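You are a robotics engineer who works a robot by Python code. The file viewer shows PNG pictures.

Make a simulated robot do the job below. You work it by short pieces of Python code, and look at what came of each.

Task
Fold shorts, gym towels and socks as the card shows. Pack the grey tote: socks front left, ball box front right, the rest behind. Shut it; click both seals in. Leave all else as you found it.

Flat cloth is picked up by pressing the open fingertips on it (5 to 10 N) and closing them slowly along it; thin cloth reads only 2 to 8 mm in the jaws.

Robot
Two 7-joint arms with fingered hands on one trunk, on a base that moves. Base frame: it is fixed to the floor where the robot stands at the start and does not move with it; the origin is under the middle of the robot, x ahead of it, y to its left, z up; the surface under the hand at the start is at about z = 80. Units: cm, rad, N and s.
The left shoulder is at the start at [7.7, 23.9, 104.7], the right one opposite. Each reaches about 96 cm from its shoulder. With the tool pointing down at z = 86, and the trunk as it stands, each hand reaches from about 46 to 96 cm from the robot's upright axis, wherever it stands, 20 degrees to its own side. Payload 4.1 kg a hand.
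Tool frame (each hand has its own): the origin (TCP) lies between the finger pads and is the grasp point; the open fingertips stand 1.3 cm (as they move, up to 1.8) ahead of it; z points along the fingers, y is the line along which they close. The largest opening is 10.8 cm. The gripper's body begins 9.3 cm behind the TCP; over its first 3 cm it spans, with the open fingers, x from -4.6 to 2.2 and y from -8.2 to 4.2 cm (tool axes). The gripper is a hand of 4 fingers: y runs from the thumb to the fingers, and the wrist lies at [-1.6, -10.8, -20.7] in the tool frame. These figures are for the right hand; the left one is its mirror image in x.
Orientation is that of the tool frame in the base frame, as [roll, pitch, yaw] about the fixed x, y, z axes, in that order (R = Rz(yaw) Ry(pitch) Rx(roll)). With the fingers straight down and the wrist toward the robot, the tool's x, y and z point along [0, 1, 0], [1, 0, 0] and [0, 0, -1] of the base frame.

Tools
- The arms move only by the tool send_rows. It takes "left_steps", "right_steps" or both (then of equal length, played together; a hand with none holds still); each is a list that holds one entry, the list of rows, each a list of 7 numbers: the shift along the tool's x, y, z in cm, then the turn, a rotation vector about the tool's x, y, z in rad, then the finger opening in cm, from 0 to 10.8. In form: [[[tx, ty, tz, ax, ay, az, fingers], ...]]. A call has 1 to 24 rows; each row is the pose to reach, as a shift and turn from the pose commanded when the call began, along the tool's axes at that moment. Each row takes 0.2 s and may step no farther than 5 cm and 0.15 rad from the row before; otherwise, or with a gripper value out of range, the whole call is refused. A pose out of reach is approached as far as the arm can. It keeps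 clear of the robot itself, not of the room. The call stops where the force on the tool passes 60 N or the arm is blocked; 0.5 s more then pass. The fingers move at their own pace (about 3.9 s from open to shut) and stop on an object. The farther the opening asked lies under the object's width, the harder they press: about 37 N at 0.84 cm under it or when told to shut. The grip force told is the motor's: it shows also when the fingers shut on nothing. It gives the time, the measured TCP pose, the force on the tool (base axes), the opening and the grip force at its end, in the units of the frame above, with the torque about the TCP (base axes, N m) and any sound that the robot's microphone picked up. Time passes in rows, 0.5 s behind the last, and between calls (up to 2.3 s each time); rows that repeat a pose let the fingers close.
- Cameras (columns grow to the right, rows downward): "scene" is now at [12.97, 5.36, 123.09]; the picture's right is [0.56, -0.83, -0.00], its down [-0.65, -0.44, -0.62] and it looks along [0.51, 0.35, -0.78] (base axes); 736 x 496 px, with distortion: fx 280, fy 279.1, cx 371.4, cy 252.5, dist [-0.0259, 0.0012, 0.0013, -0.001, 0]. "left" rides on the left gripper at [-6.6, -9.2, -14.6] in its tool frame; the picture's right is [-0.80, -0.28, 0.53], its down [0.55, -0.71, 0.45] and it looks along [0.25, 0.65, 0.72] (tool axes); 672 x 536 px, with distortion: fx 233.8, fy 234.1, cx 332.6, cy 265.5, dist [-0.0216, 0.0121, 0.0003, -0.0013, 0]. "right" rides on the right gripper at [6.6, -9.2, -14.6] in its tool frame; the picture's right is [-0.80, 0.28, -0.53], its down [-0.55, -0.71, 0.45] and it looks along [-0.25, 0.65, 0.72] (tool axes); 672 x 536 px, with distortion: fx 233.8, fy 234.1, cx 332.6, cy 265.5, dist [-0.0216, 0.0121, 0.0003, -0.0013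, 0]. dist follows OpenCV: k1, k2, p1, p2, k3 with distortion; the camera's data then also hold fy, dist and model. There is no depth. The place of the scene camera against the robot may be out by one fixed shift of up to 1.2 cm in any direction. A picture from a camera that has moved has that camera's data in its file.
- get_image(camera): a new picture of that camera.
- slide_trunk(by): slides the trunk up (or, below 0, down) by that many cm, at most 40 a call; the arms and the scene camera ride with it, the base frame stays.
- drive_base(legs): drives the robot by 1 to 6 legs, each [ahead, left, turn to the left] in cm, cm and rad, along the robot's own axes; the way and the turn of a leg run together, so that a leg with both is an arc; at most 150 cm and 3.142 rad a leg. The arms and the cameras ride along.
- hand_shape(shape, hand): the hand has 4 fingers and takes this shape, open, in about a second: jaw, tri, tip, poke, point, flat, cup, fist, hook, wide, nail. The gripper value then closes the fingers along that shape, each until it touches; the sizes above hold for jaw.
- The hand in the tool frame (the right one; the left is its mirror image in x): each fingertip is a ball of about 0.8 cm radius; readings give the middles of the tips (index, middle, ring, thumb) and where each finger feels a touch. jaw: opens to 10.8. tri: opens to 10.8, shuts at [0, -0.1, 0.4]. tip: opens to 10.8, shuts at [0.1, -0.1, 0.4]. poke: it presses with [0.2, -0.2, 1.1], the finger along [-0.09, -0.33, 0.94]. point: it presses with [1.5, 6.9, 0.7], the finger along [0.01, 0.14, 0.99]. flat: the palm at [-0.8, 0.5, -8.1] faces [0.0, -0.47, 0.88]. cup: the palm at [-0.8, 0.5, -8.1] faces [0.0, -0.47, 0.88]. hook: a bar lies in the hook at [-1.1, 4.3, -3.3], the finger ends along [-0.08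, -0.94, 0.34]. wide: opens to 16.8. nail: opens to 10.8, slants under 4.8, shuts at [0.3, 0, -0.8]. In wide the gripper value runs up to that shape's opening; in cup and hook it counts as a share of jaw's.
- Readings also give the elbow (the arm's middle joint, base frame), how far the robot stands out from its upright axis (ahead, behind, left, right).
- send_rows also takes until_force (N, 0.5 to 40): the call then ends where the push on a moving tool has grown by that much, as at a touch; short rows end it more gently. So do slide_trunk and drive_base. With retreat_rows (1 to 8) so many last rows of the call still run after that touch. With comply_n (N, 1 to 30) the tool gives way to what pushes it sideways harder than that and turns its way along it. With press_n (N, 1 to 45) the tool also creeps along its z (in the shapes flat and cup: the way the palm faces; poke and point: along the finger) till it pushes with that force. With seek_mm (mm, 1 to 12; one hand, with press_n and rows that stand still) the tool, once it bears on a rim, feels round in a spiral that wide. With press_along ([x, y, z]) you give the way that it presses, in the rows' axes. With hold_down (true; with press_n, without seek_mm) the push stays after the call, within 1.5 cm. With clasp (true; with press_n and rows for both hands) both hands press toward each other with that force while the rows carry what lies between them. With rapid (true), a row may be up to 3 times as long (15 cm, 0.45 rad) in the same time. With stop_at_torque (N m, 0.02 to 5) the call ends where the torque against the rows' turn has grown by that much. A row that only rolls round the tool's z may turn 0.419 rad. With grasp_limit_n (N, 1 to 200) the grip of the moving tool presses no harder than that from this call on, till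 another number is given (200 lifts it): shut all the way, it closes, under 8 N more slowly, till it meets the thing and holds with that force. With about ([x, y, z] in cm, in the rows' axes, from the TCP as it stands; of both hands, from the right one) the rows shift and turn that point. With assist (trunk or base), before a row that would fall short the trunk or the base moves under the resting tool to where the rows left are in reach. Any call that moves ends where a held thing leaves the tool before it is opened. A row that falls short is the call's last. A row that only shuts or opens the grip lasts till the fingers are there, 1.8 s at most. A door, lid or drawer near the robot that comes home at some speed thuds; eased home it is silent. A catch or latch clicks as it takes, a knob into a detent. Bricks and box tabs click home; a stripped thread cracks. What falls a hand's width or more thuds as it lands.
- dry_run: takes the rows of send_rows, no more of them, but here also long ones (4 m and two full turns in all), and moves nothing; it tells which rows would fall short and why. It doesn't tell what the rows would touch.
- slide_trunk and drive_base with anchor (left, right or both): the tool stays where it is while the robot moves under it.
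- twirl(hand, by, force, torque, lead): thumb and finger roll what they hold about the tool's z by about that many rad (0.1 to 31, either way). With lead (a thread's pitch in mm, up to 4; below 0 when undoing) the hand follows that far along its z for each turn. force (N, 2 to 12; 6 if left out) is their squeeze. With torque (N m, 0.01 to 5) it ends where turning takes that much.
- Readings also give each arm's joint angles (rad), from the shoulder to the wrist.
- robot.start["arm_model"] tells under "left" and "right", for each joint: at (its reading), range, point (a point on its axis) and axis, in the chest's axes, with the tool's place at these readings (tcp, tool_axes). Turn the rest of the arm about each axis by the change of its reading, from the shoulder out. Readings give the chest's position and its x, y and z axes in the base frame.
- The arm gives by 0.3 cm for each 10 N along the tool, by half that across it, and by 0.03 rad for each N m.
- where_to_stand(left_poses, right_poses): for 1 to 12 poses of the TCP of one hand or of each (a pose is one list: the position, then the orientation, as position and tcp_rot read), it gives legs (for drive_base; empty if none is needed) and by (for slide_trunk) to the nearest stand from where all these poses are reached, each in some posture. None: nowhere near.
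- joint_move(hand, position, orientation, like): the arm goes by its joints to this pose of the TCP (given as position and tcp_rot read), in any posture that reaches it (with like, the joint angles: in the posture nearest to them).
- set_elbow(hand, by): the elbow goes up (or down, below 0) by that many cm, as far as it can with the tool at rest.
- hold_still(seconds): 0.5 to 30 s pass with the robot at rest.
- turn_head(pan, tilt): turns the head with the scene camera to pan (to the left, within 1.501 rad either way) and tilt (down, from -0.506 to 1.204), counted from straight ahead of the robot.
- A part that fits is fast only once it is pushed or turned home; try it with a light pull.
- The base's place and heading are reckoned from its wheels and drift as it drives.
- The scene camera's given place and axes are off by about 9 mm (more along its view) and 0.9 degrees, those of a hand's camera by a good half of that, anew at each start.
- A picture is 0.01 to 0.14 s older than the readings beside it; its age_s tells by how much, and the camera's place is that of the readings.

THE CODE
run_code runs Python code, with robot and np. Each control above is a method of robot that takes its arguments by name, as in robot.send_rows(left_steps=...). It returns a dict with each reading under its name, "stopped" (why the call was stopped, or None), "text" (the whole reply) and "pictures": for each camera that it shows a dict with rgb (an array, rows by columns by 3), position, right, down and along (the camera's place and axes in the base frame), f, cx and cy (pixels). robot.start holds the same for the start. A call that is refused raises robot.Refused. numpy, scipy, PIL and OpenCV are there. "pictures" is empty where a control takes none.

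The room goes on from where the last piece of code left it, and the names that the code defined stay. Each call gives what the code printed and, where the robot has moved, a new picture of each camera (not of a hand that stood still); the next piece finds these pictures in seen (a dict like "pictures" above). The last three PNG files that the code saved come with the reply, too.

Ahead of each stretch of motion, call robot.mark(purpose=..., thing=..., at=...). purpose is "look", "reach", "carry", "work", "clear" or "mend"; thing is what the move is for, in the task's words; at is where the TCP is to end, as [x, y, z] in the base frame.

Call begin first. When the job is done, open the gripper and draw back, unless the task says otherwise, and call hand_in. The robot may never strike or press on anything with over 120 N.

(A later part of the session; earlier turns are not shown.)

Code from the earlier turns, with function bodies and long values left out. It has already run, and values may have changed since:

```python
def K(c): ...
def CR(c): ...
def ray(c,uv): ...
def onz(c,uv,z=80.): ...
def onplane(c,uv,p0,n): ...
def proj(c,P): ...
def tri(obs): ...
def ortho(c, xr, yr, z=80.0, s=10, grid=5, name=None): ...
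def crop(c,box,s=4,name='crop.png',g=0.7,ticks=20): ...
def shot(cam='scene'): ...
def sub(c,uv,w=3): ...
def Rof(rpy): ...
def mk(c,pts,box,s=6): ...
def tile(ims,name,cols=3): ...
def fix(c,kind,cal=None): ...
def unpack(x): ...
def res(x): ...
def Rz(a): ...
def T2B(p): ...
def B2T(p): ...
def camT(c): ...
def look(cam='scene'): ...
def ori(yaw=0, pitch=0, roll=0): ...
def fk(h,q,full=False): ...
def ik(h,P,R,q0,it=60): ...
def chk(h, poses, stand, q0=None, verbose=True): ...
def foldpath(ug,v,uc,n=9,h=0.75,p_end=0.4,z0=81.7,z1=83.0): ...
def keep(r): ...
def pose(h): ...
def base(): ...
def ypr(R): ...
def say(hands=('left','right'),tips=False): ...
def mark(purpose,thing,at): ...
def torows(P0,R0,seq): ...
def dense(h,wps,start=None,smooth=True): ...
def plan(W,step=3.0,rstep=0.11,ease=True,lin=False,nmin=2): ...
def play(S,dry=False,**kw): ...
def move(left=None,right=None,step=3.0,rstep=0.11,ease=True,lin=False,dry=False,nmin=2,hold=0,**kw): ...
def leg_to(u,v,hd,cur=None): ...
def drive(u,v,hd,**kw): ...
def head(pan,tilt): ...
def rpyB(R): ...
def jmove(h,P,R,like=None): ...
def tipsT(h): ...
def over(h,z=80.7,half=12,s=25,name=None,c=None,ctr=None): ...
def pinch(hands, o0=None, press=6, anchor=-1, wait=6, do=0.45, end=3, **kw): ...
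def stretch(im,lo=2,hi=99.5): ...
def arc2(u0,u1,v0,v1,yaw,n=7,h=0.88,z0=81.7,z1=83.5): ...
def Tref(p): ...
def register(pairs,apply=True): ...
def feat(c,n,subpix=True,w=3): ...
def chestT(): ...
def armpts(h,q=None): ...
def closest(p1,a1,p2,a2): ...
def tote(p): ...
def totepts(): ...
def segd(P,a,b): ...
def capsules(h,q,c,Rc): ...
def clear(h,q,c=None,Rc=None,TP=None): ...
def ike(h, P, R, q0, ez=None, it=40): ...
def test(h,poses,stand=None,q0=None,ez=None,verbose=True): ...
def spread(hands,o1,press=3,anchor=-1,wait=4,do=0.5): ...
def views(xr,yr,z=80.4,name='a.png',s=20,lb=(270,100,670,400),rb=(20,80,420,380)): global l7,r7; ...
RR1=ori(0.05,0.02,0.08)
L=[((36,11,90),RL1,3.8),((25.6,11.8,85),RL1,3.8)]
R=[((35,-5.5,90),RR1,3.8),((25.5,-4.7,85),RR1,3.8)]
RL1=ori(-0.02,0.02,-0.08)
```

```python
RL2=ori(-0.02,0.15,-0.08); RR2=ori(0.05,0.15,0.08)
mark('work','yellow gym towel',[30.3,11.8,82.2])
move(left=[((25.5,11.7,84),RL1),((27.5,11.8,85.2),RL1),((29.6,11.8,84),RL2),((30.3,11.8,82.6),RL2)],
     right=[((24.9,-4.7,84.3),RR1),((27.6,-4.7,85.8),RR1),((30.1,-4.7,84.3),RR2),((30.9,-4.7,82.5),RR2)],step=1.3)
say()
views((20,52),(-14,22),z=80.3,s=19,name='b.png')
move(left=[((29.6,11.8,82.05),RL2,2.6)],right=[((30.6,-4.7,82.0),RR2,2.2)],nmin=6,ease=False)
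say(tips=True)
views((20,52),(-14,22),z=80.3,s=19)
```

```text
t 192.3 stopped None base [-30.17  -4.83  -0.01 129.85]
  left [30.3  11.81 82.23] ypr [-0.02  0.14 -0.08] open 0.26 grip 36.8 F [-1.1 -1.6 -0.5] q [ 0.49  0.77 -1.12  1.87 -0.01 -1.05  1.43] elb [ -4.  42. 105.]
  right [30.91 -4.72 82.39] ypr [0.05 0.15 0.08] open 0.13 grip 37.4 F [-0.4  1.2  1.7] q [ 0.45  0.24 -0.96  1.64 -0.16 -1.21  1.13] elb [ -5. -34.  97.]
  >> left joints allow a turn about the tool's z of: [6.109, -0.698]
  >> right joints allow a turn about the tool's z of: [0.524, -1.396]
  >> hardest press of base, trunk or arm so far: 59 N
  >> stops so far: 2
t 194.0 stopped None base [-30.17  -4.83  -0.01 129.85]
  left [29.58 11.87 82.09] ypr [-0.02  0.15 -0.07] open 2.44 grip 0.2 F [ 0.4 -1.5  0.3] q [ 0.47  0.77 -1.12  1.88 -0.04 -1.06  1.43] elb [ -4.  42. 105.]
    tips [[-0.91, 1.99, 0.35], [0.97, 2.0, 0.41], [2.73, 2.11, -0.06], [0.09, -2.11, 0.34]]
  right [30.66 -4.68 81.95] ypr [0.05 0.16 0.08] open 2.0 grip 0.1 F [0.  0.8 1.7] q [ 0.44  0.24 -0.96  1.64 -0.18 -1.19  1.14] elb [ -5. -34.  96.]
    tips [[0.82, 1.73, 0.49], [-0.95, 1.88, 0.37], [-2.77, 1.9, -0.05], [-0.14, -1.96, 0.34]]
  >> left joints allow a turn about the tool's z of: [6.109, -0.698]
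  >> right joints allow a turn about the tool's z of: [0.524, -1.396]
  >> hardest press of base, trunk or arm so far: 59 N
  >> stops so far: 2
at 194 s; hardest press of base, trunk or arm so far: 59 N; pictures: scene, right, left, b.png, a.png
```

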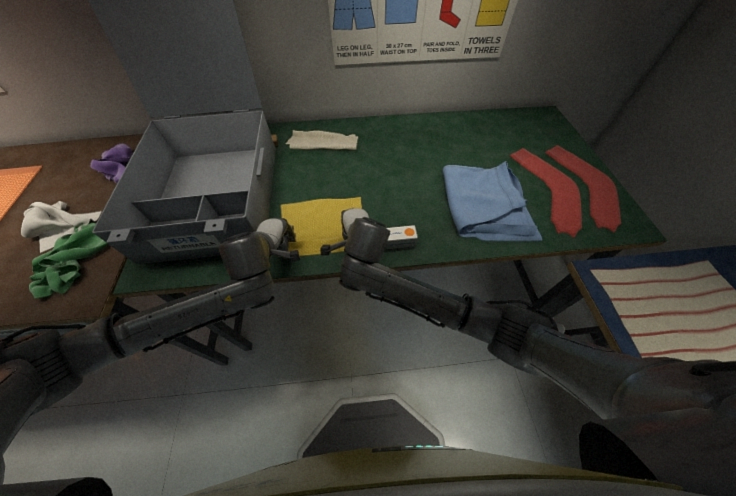

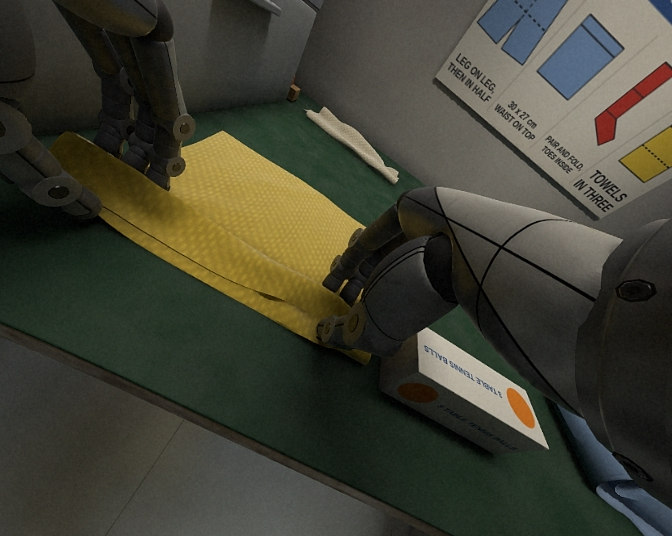

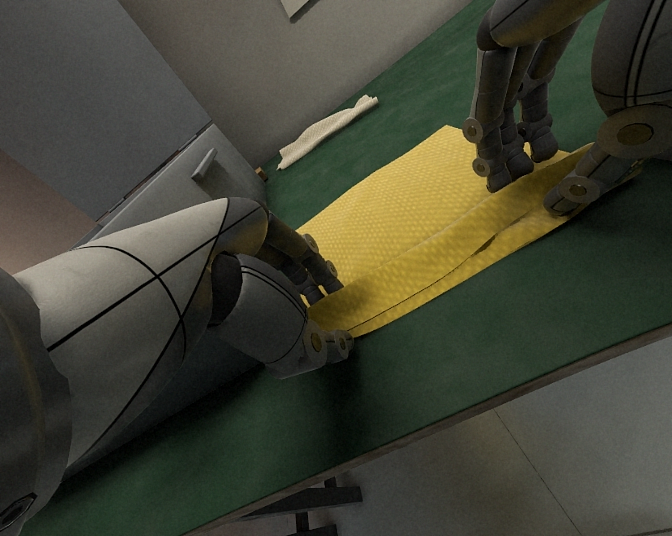

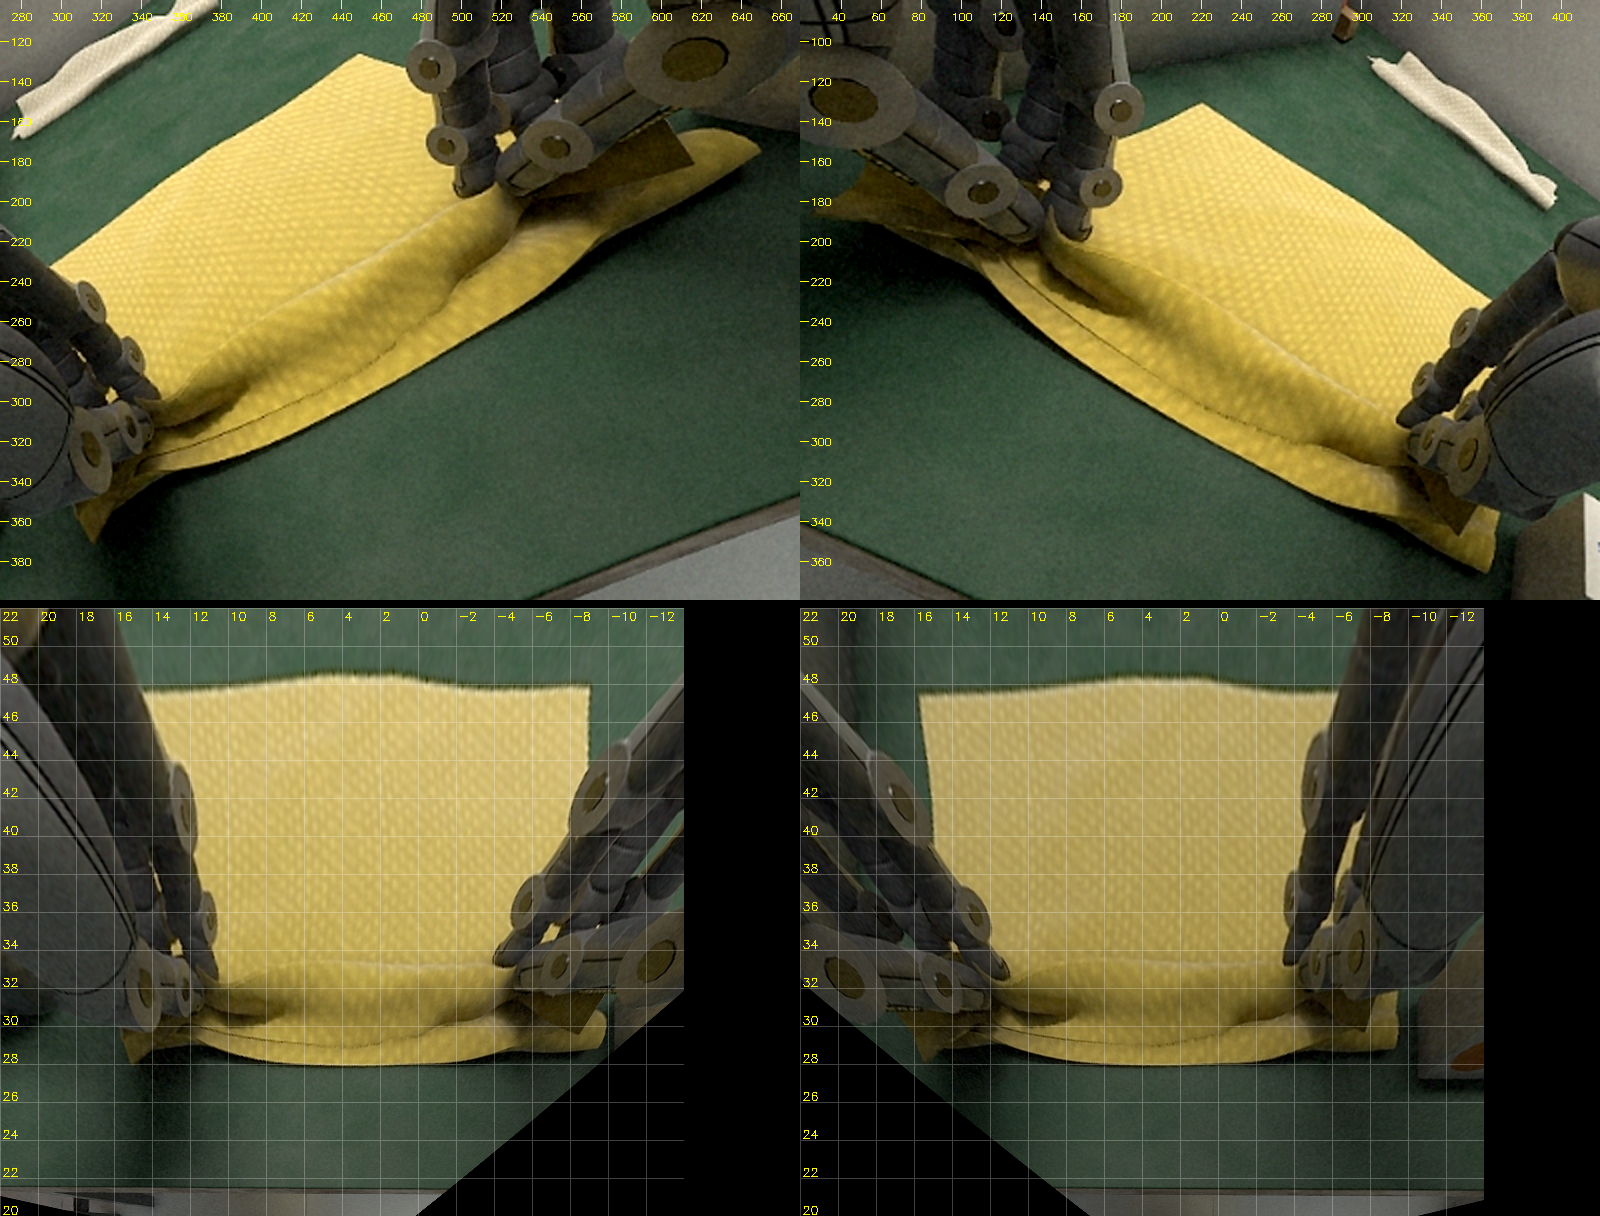

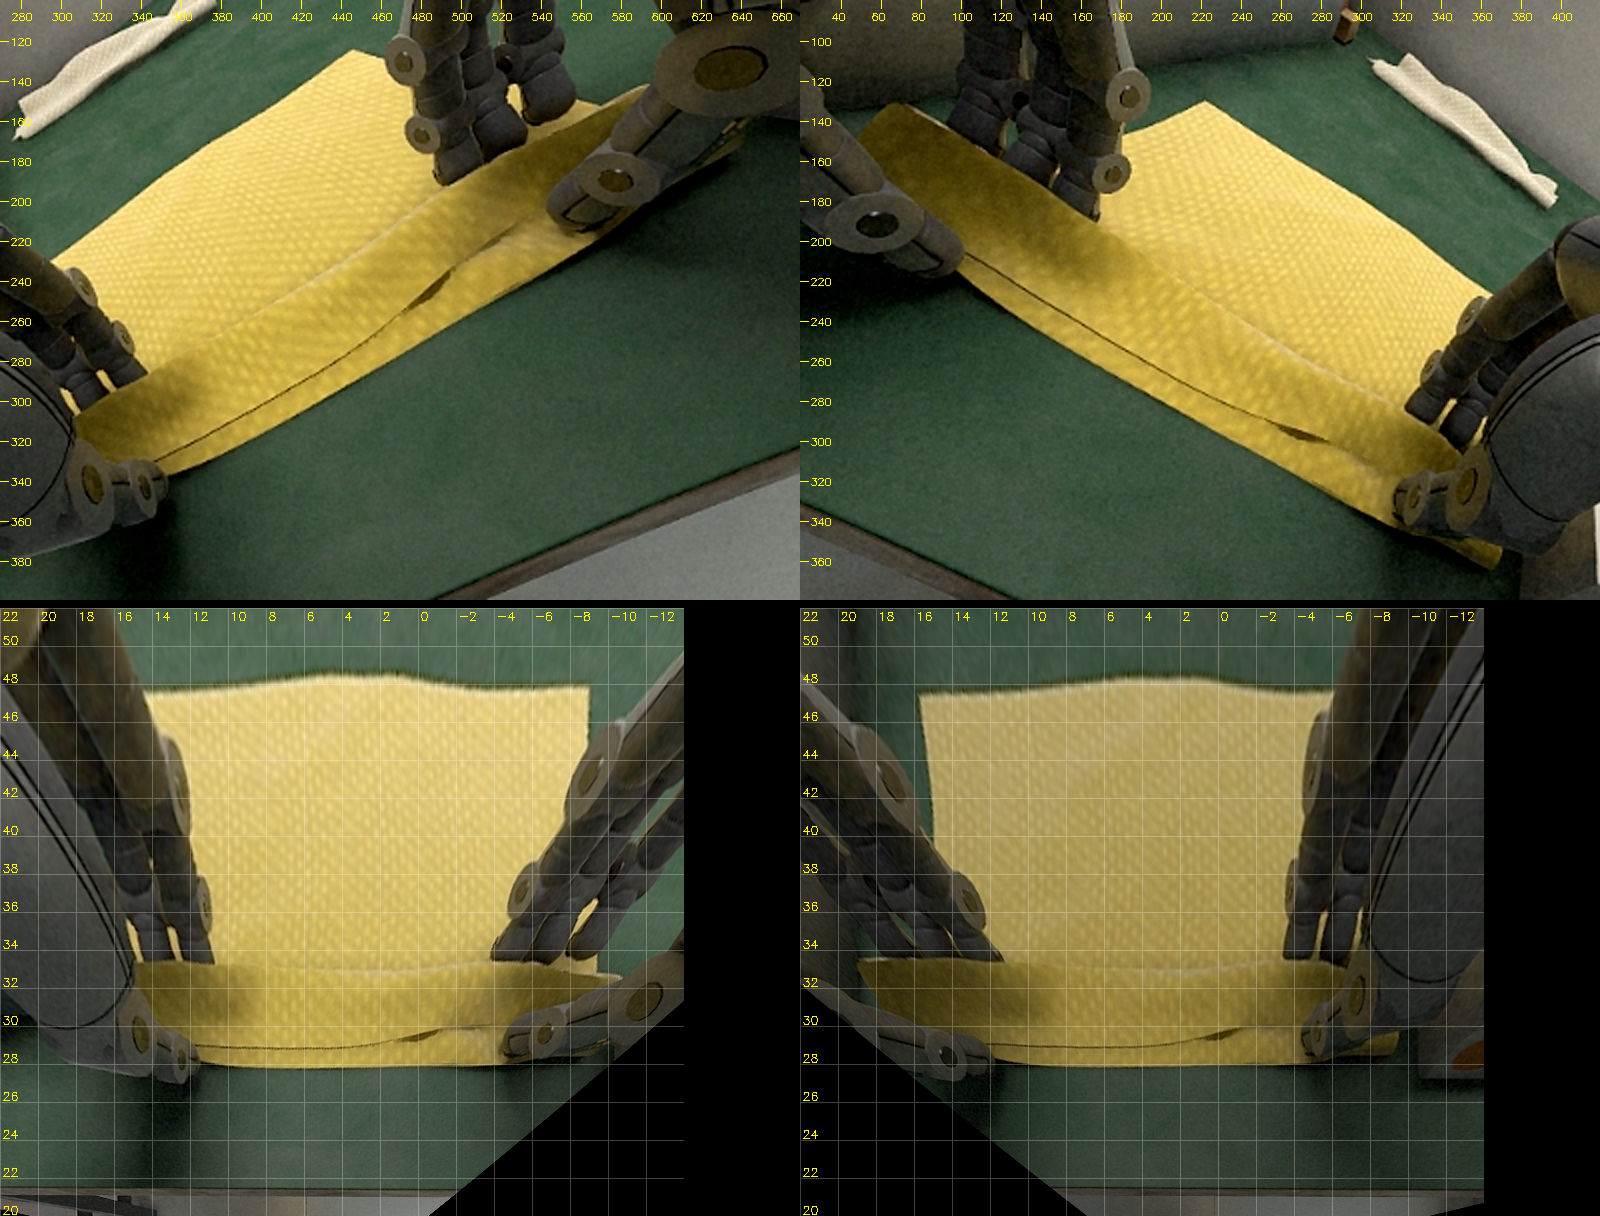

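```python
RL3=ori(-0.02,0.22,-0.08); RR3=ori(0.05,0.22,0.08)
mark('work','yellow gym towel',[37.8,11.8,82.1])
move(left=[((30.4,11.8,82.1),RL3,2.6),((34,11.8,82.1),RL3,2.6)],right=[((31.2,-4.7,82.07),RR3,2.2),((34.3,-4.7,82.07),RR3,2.2)],step=0.8,lin=True)
say()
views((20,52),(-14,22),z=80.3,s=19)
```

```text
t 196.1 stopped None base [-30.17  -4.83  -0.01 129.87]
  left [33.99 11.74 82.09] ypr [-0.02  0.22 -0.08] open 2.5 grip 0.2 F [-0.5 -1.8 -0.3] q [ 0.5   0.73 -1.1   1.75 -0.09 -0.96  1.45] elb [ -3.  41. 105.]
  right [34.32 -4.68 82.06] ypr [0.06 0.22 0.08] open 2.13 grip 0.0 F [-0.6  1.1  0.6] q [ 0.48  0.23 -0.94  1.53 -0.21 -1.09  1.15] elb [ -4. -34.  97.]
  >> left joints allow a turn about the tool's z of: [6.109, -0.698]
  >> right joints allow a turn about the tool's z of: [0.698, -1.396]
  >> hardest press of base, trunk or arm so far: 59 N
  >> stops so far: 2
at 196 s; hardest press of base, trunk or arm so far: 59 N; pictures: scene, right, left, a.png
```

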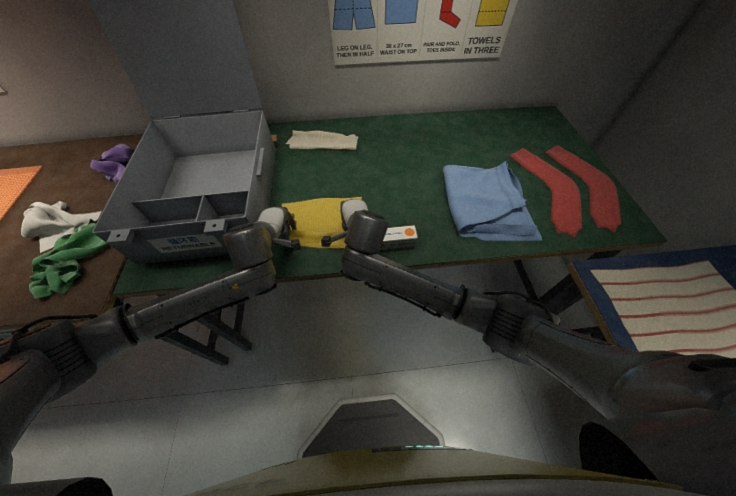

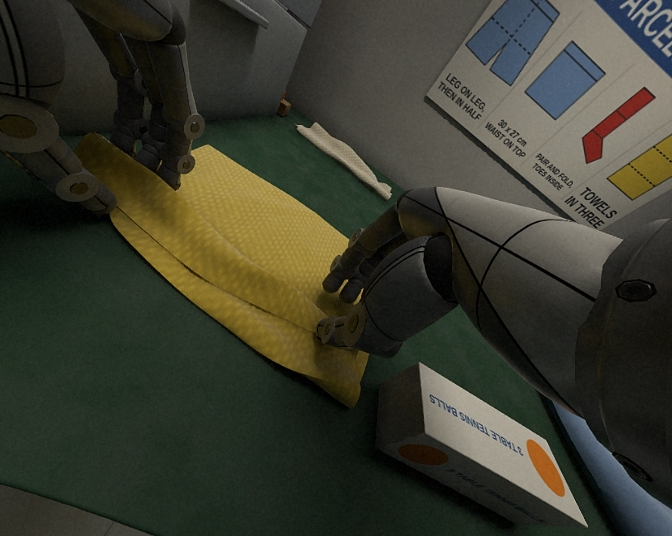

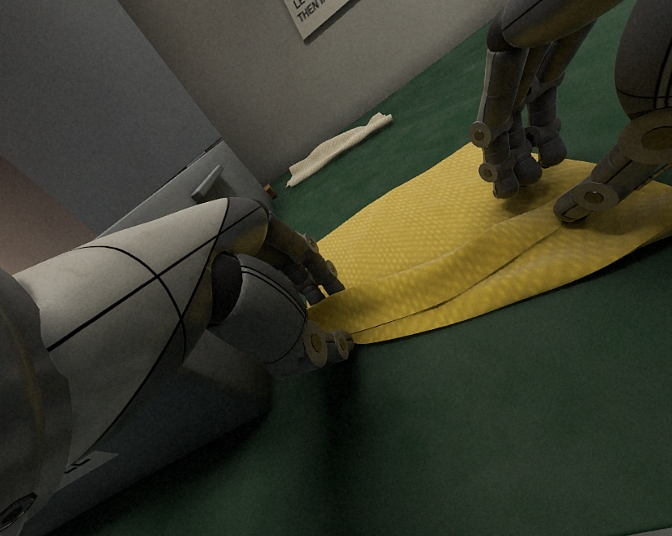

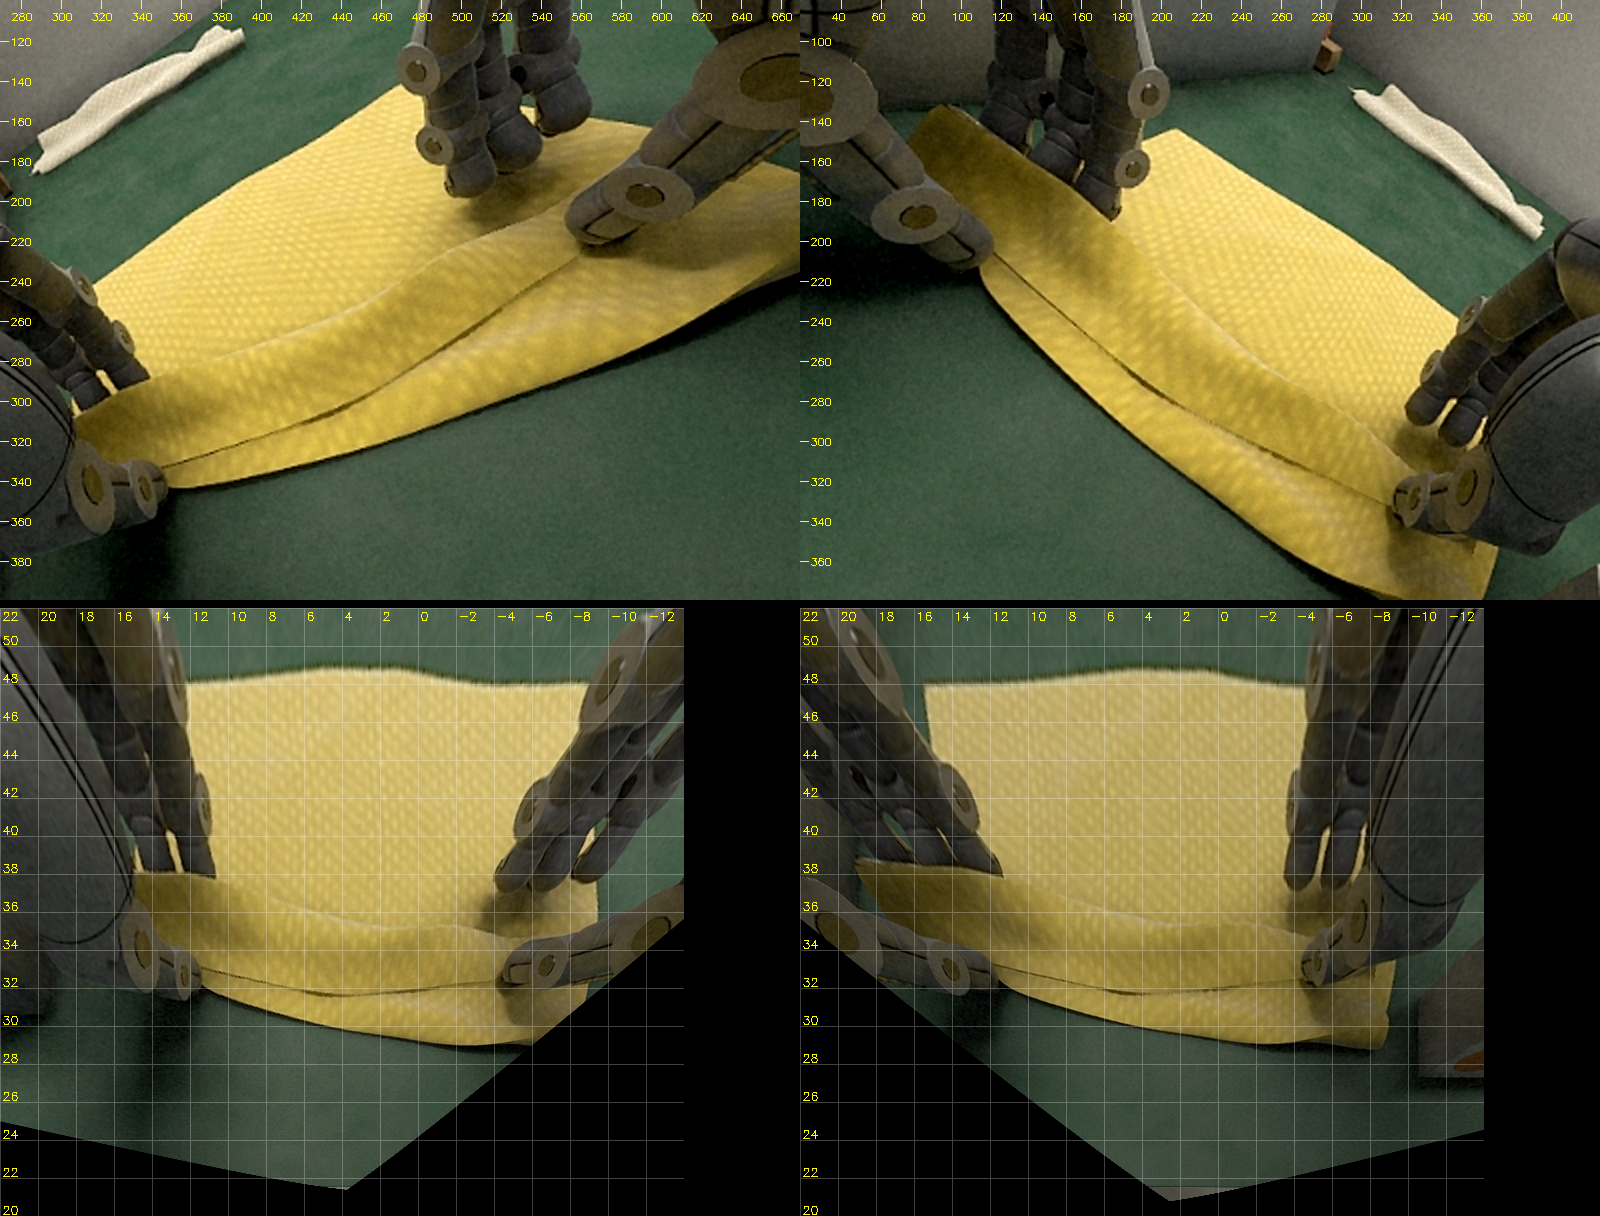

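```python
mark('mend','yellow gym towel',[31.8,11.8,82.05])
move(left=[((34.3,11.8,83.6),RL3,3.6),((35.9,11.8,83.6),RL3,4.5),((35.9,11.8,82.05),RL3,4.5)],nmin=9,step=0.8)
say(('left',),tips=True)
move(left=[((31.8,11.8,82.05),RL3,4.5)],right=[((37.8,-4.7,82.07),RR3,2.2)],step=0.7)
say()
views((20,52),(-14,22),z=80.3,s=19)
```

```text
t 198.5 stopped None base [-30.17  -4.83  -0.01 129.73]
  left [35.89 11.8  82.17] ypr [-0.03  0.22 -0.08] open 4.32 grip 0.2 F [-0.9 -0.5  3.2] q [ 0.54  0.73 -1.11  1.7  -0.05 -0.93  1.43] elb [ -2.  40. 105.]
    tips [[-0.88, 3.06, 0.39], [0.96, 2.96, 0.4], [2.69, 3.1, -0.11], [0.26, -2.96, 0.34]]
  >> left joints allow a turn about the tool's z of: [6.109, -0.698]
  >> hardest press of base, trunk or arm so far: 59 N
  >> stops so far: 2
t 200.6 stopped None base [-30.17  -4.83  -0.01 129.82]
  left [31.86 11.75 82.1 ] ypr [-0.02  0.22 -0.08] open 4.47 grip 0.2 F [ 2.  -1.5  4.2] q [ 0.46  0.75 -1.1   1.81 -0.11 -0.99  1.45] elb [ -4.  41. 104.]
  right [37.81 -4.69 82.04] ypr [0.05 0.21 0.08] open 2.13 grip 0.1 F [-0.7 -0.7  2.2] q [ 0.55  0.21 -0.93  1.42 -0.17 -1.04  1.16] elb [ -1. -32.  98.]
  >> left joints allow a turn about the tool's z of: [6.109, -1.047]
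  >> right joints allow a turn about the tool's z of: [0.698, -1.222]
  >> hardest press of base, trunk or arm so far: 59 N
  >> stops so far: 2
at 201 s; hardest press of base, trunk or arm so far: 59 N; pictures: scene, right, left, a.png
```

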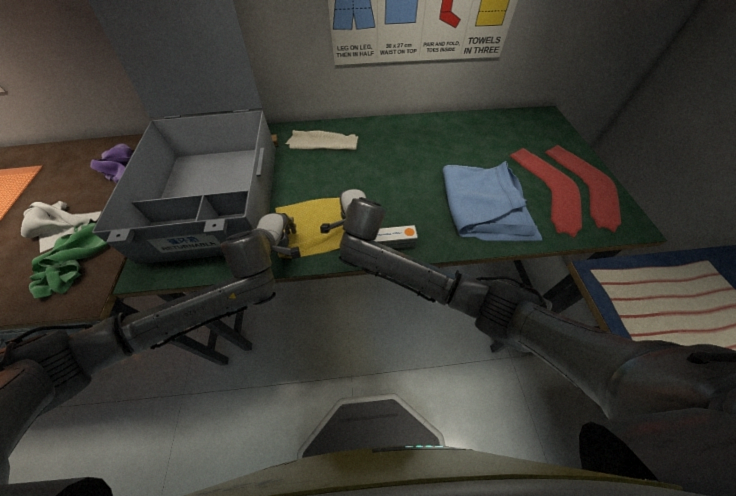

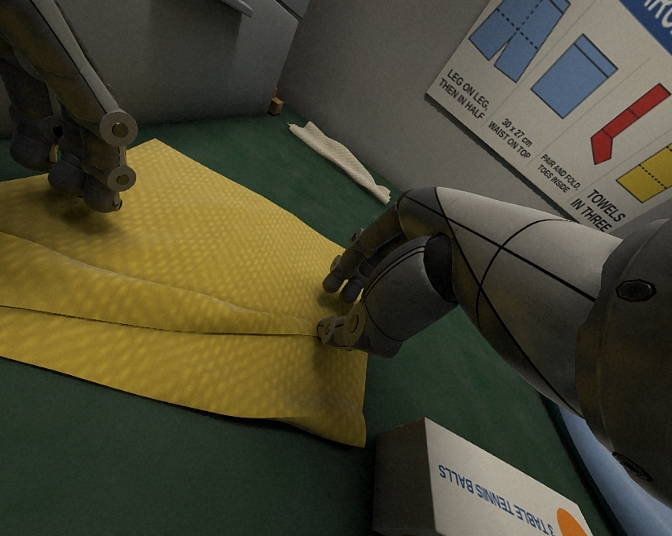

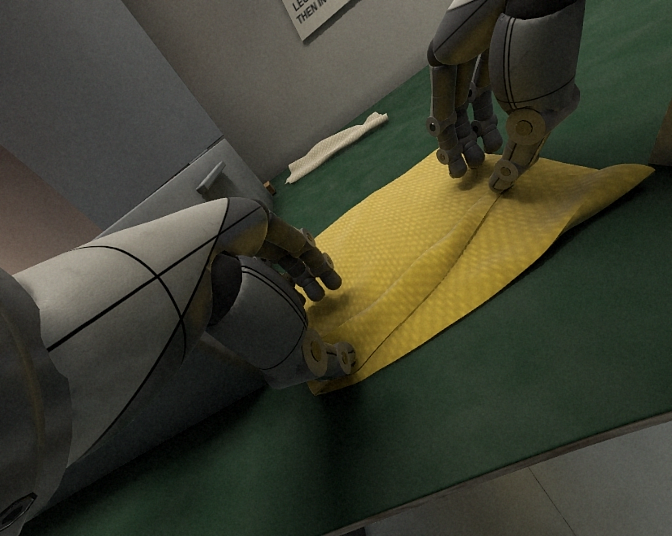

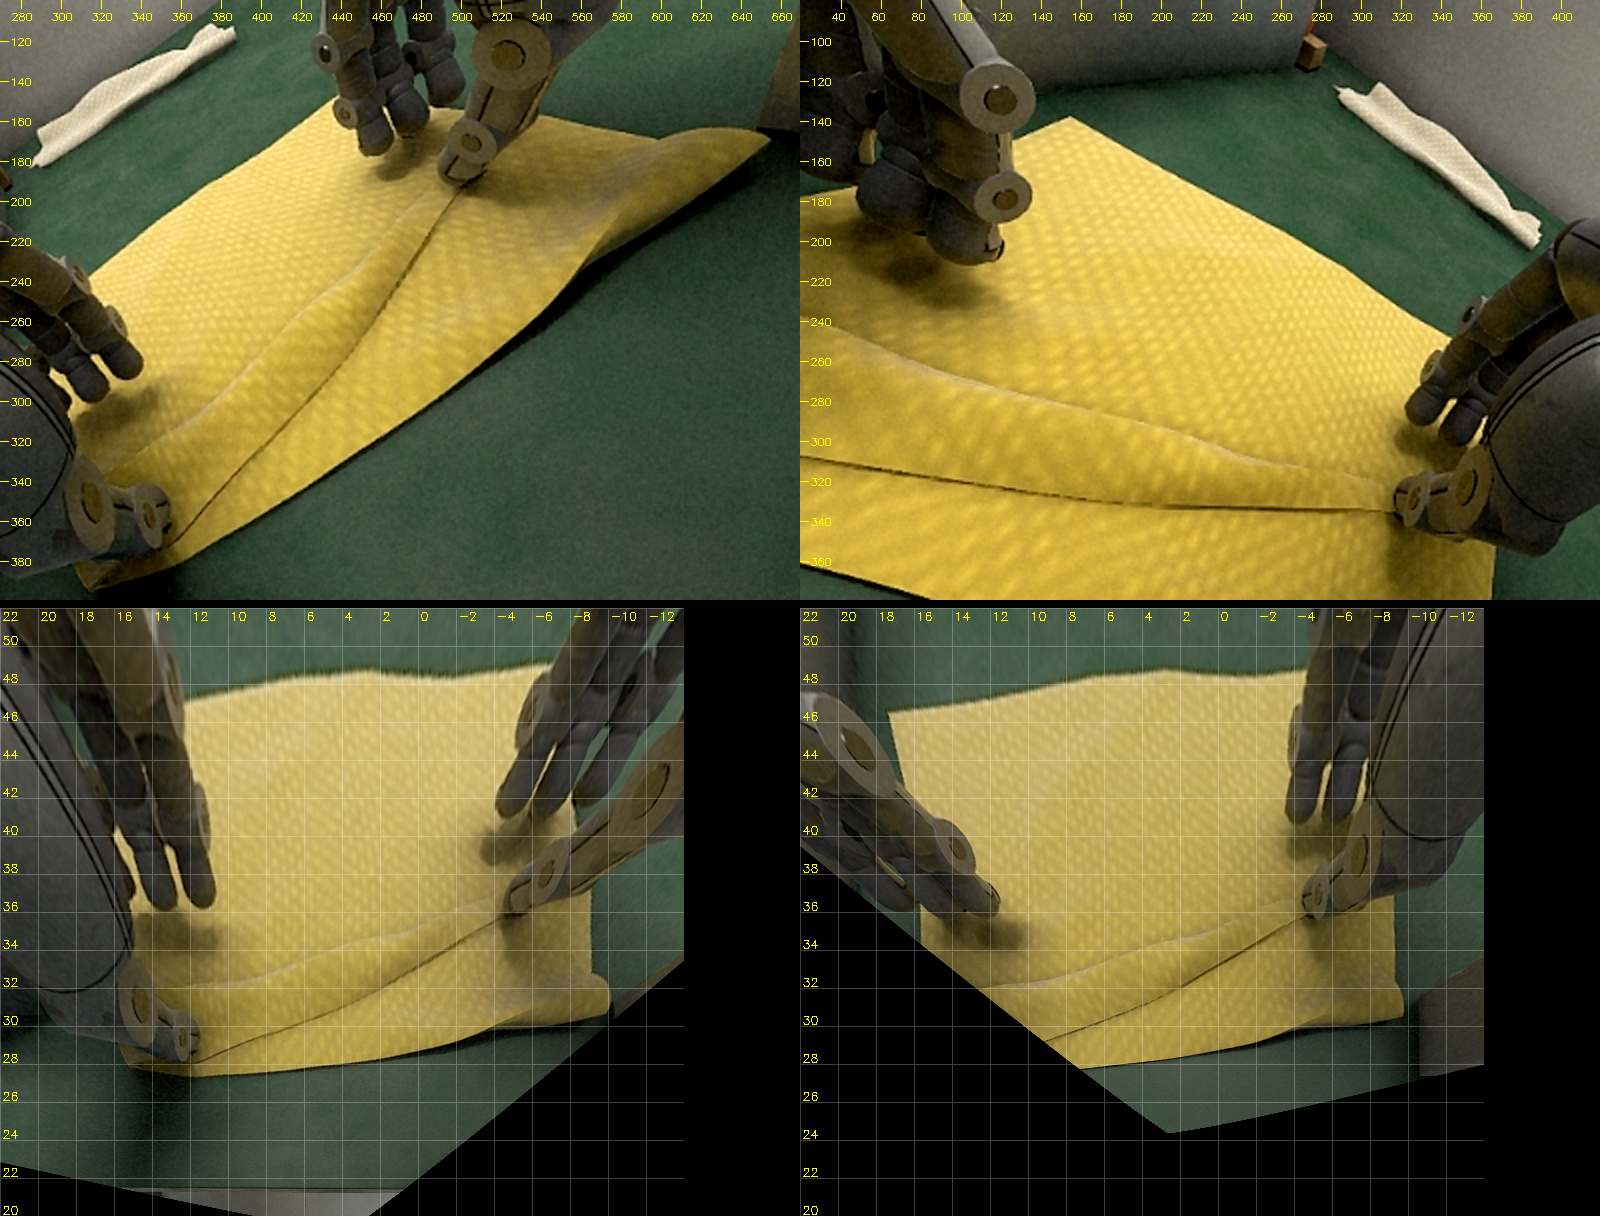

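```python
mark('work','yellow gym towel',[39.5,11.5,82.3])
move(left=[((31.9,11.75,82.36),RL3,4.5),((36,11.6,82.34),RL3,4.5)],step=0.7,lin=True)
say(('left',))
views((20,52),(-14,22),z=80.3,s=19)
```

```text
t 202.8 stopped None base [-30.17  -4.83  -0.01 129.81]
  left [35.91 11.66 82.21] ypr [-0.02  0.22 -0.08] open 4.37 grip 0.1 F [-1.  -2.   0.7] q [ 0.54  0.72 -1.1   1.7  -0.07 -0.94  1.43] elb [ -2.  40. 105.]
  >> left joints allow a turn about the tool's z of: [6.109, -0.873]
  >> hardest press of base, trunk or arm so far: 59 N
  >> stops so far: 2
at 203 s; hardest press of base, trunk or arm so far: 59 N; pictures: scene, left, a.png
```

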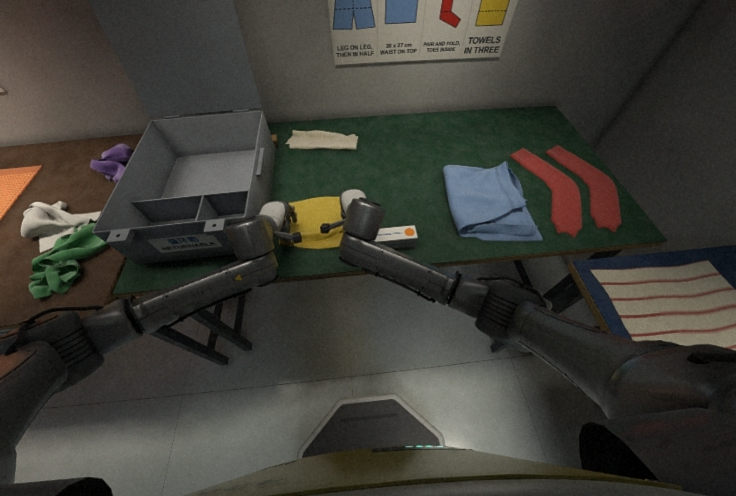

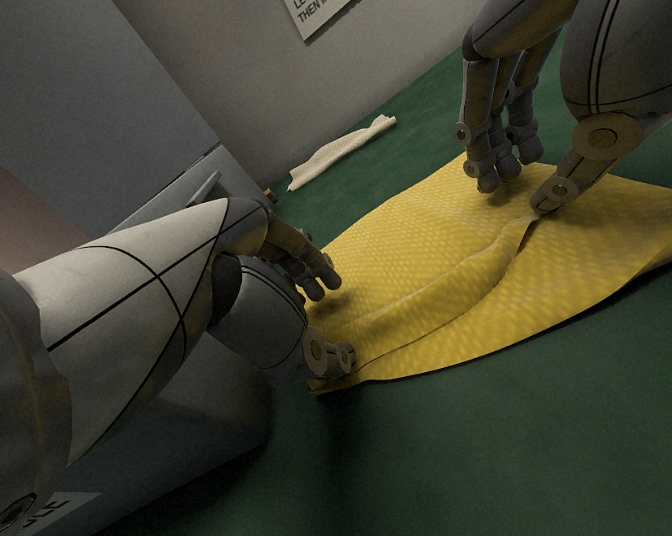

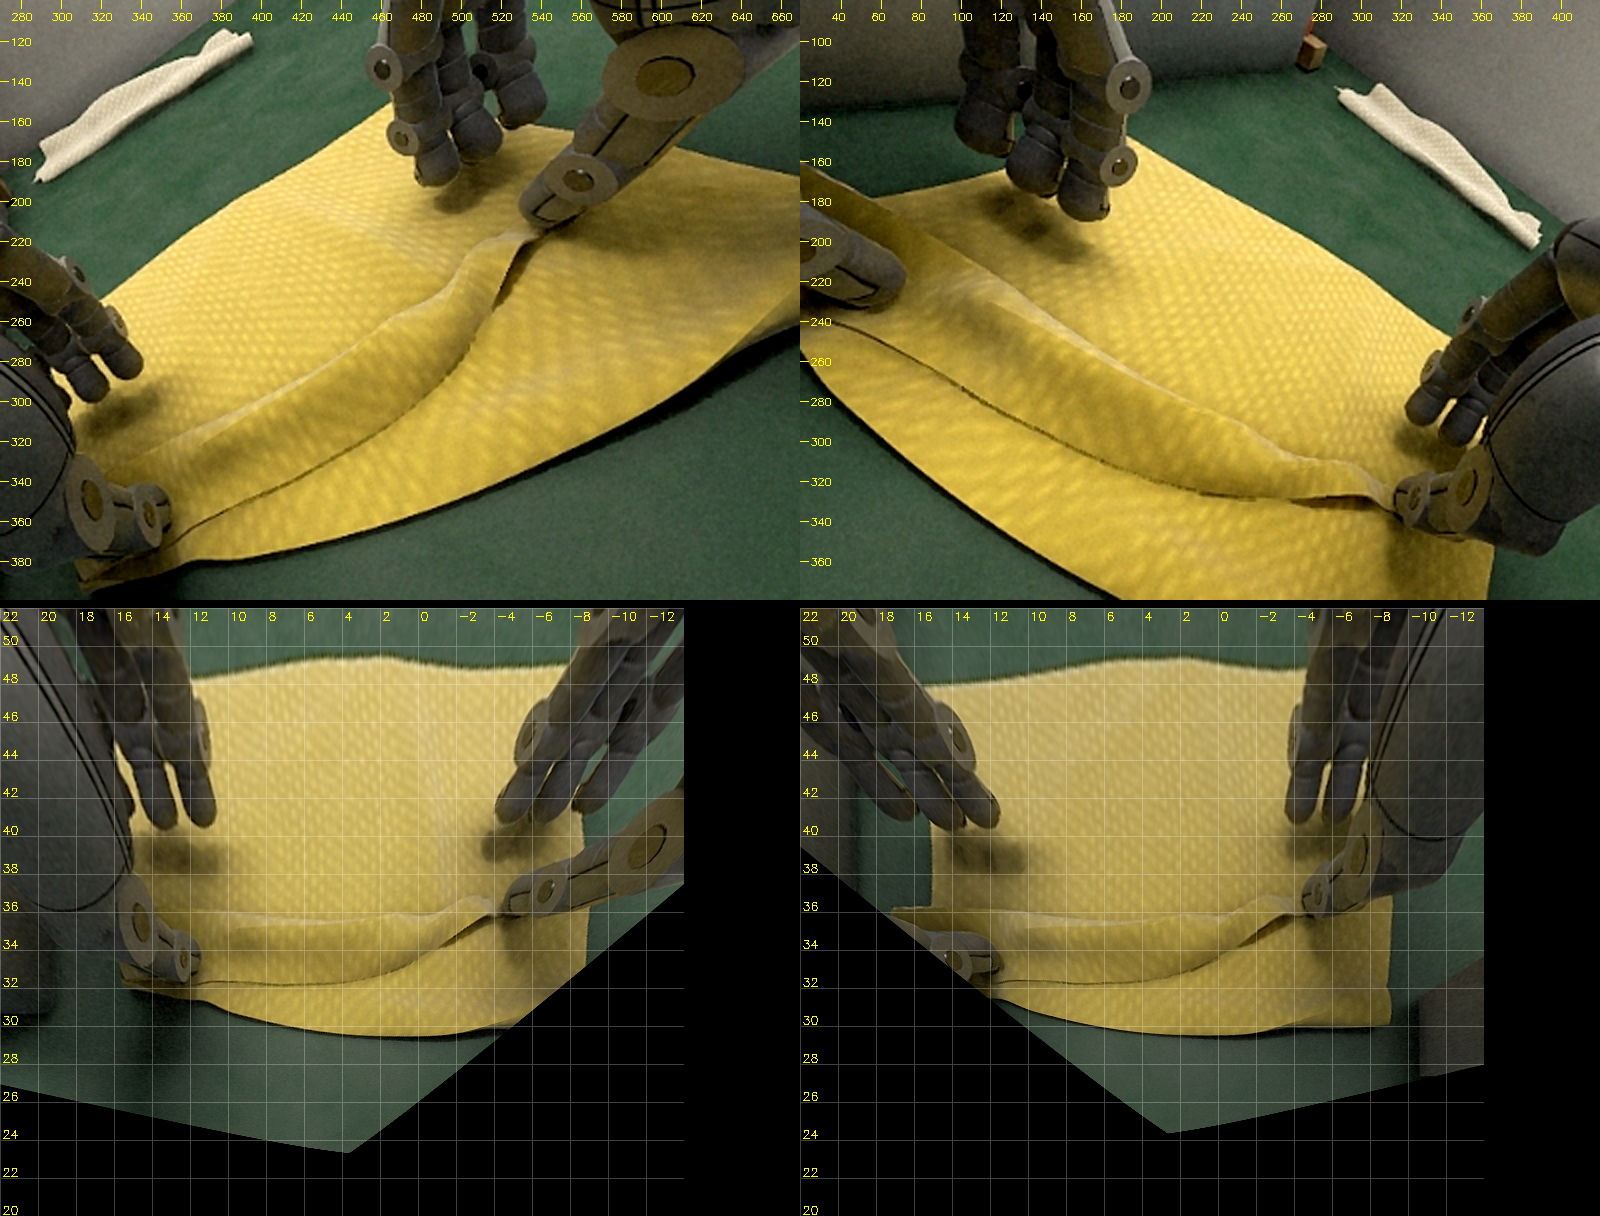

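```python
mark('mend','yellow gym towel',[31.6,7.5,83.5])
move(left=[((35.8,11.66,82.05),RL3,4.5),((32.2,11.7,82.05),RL3,4.5)],right=[((38,-4.7,82.07),RR3,2.2),((39.3,-4.7,82.07),RR3,2.2)],step=0.8,lin=True)
move(left=[((32.2,11.5,83.6),RL3,4.5),((31.6,7.5,83.7),RL3,4.5)],right=[((39.3,-5,84.5),RR3,2.5),((36,-8,88),ori(0.3,0.1,0.08),4)],step=1.5)
say()
l7=look('left'); r7=look('right')
tile([over('left',z=80.5,half=13,s=26,c=l7,ctr=(33,5)),over('left',z=80.5,half=13,s=26,c=r7,ctr=(33,5))],'a.png',2)
```

```text
t 206.7 stopped None base [-30.17  -4.83  -0.01 129.85]
  left [31.59  7.48 83.55] ypr [-0.02  0.22 -0.08] open 4.45 grip 0.0 F [-1.  -1.   0.5] q [ 0.51  0.68 -1.13  1.83 -0.12 -1.1   1.46] elb [ -2.  39. 104.]
  right [36.02 -8.   87.98] ypr [0.3  0.1  0.08] open 3.8 grip 0.0 F [0.1 1.1 0.1] q [ 0.63  0.41 -0.92  1.7   0.26 -1.12  0.87] elb [  2. -40. 102.]
  >> left joints allow a turn about the tool's z of: [4.538, -1.222]
  >> right joints allow a turn about the tool's z of: [1.92, -3.665]
  >> hardest press of base, trunk or arm so far: 59 N
  >> stops so far: 2
at 207 s; hardest press of base, trunk or arm so far: 59 N; pictures: scene, right, left, a.png
```

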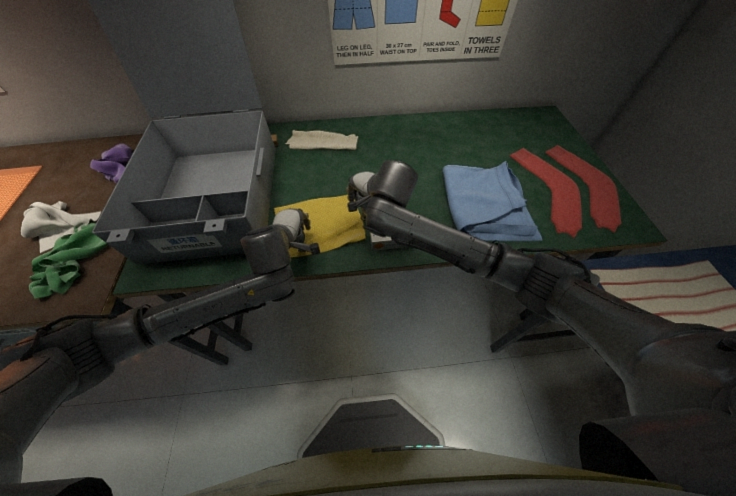

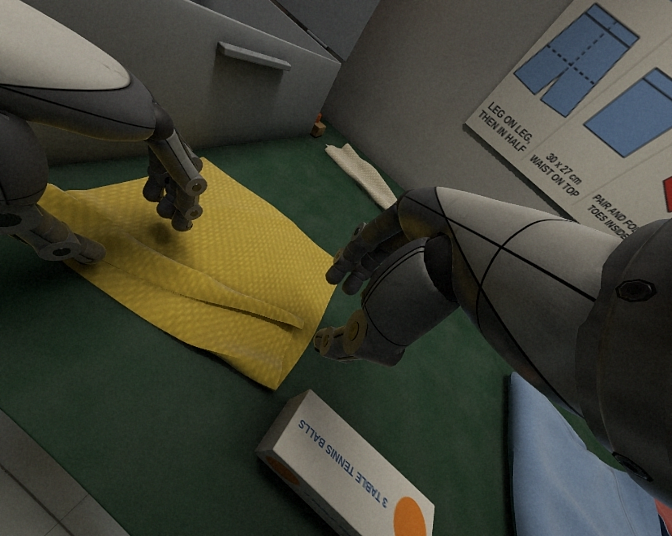

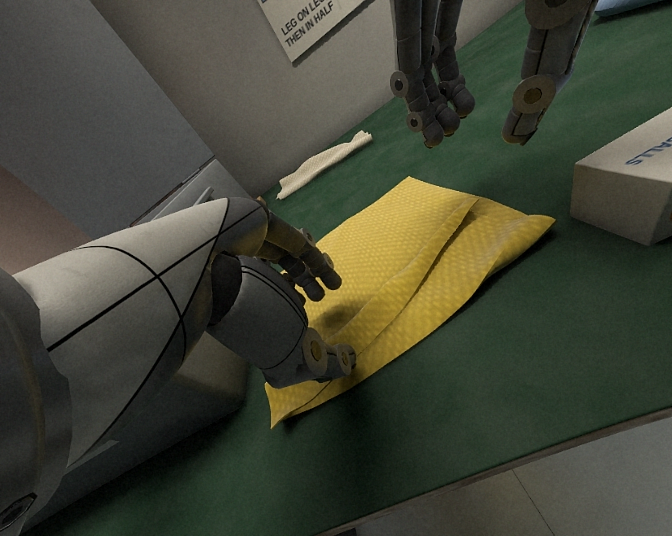

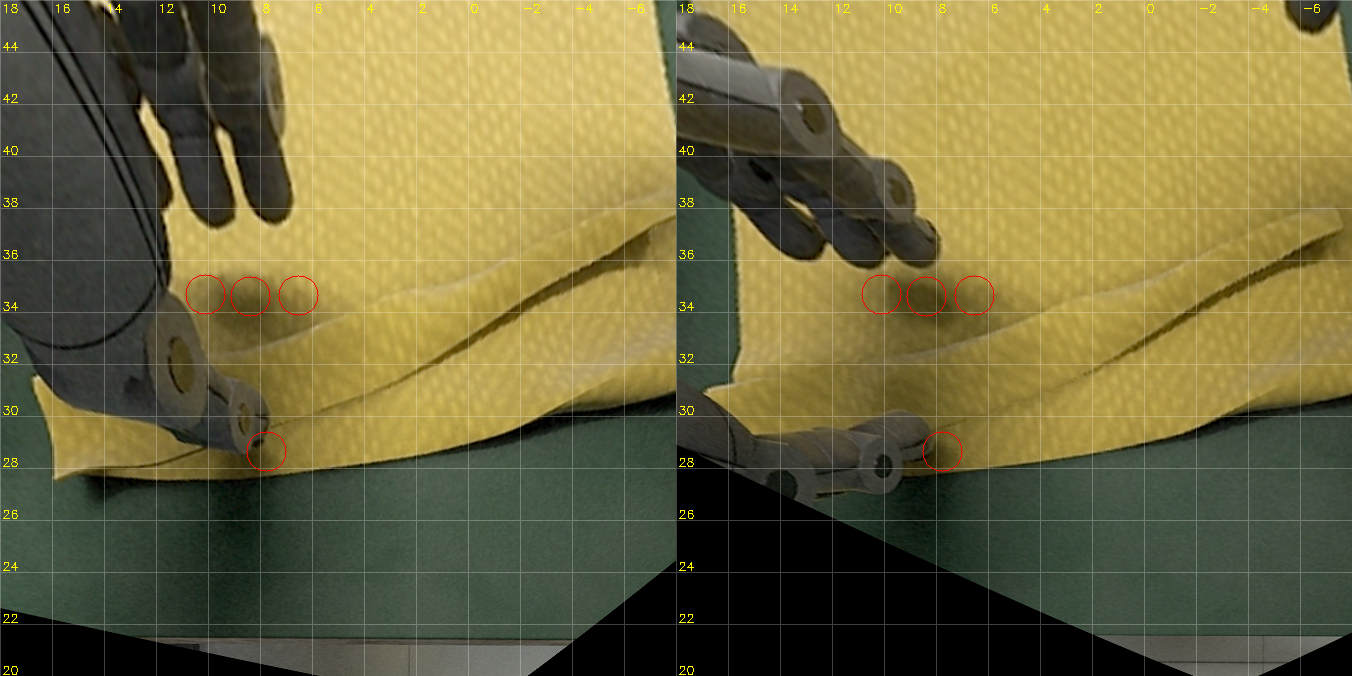

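```python
mark('mend','yellow gym towel',[36,6.6,82.28])
move(left=[((31.7,6.5,83.0),RL3,4.5),((31.7,6.4,82.28),RL3,4.5),((35.7,6.6,82.28),RL3,4.5)],step=0.7,lin=True)
say(('left',))
views((22,52),(-14,22),z=80.4,s=20,lb=(230,140,630,440),rb=(0,120,400,420))
```

```text
t 209.2 stopped None base [-30.17  -4.83  -0.01 129.83]
  left [35.7   6.62 82.27] ypr [-0.03  0.22 -0.08] open 4.45 grip 0.1 F [-0.2 -1.6 -0.3] q [ 0.57  0.62 -1.13  1.68 -0.08 -1.01  1.44] elb [ -0.  37. 104.]
  >> left joints allow a turn about the tool's z of: [4.712, -1.047]
  >> hardest press of base, trunk or arm so far: 59 N
  >> stops so far: 2
at 209 s; hardest press of base, trunk or arm so far: 59 N; pictures: scene, left, a.png
```

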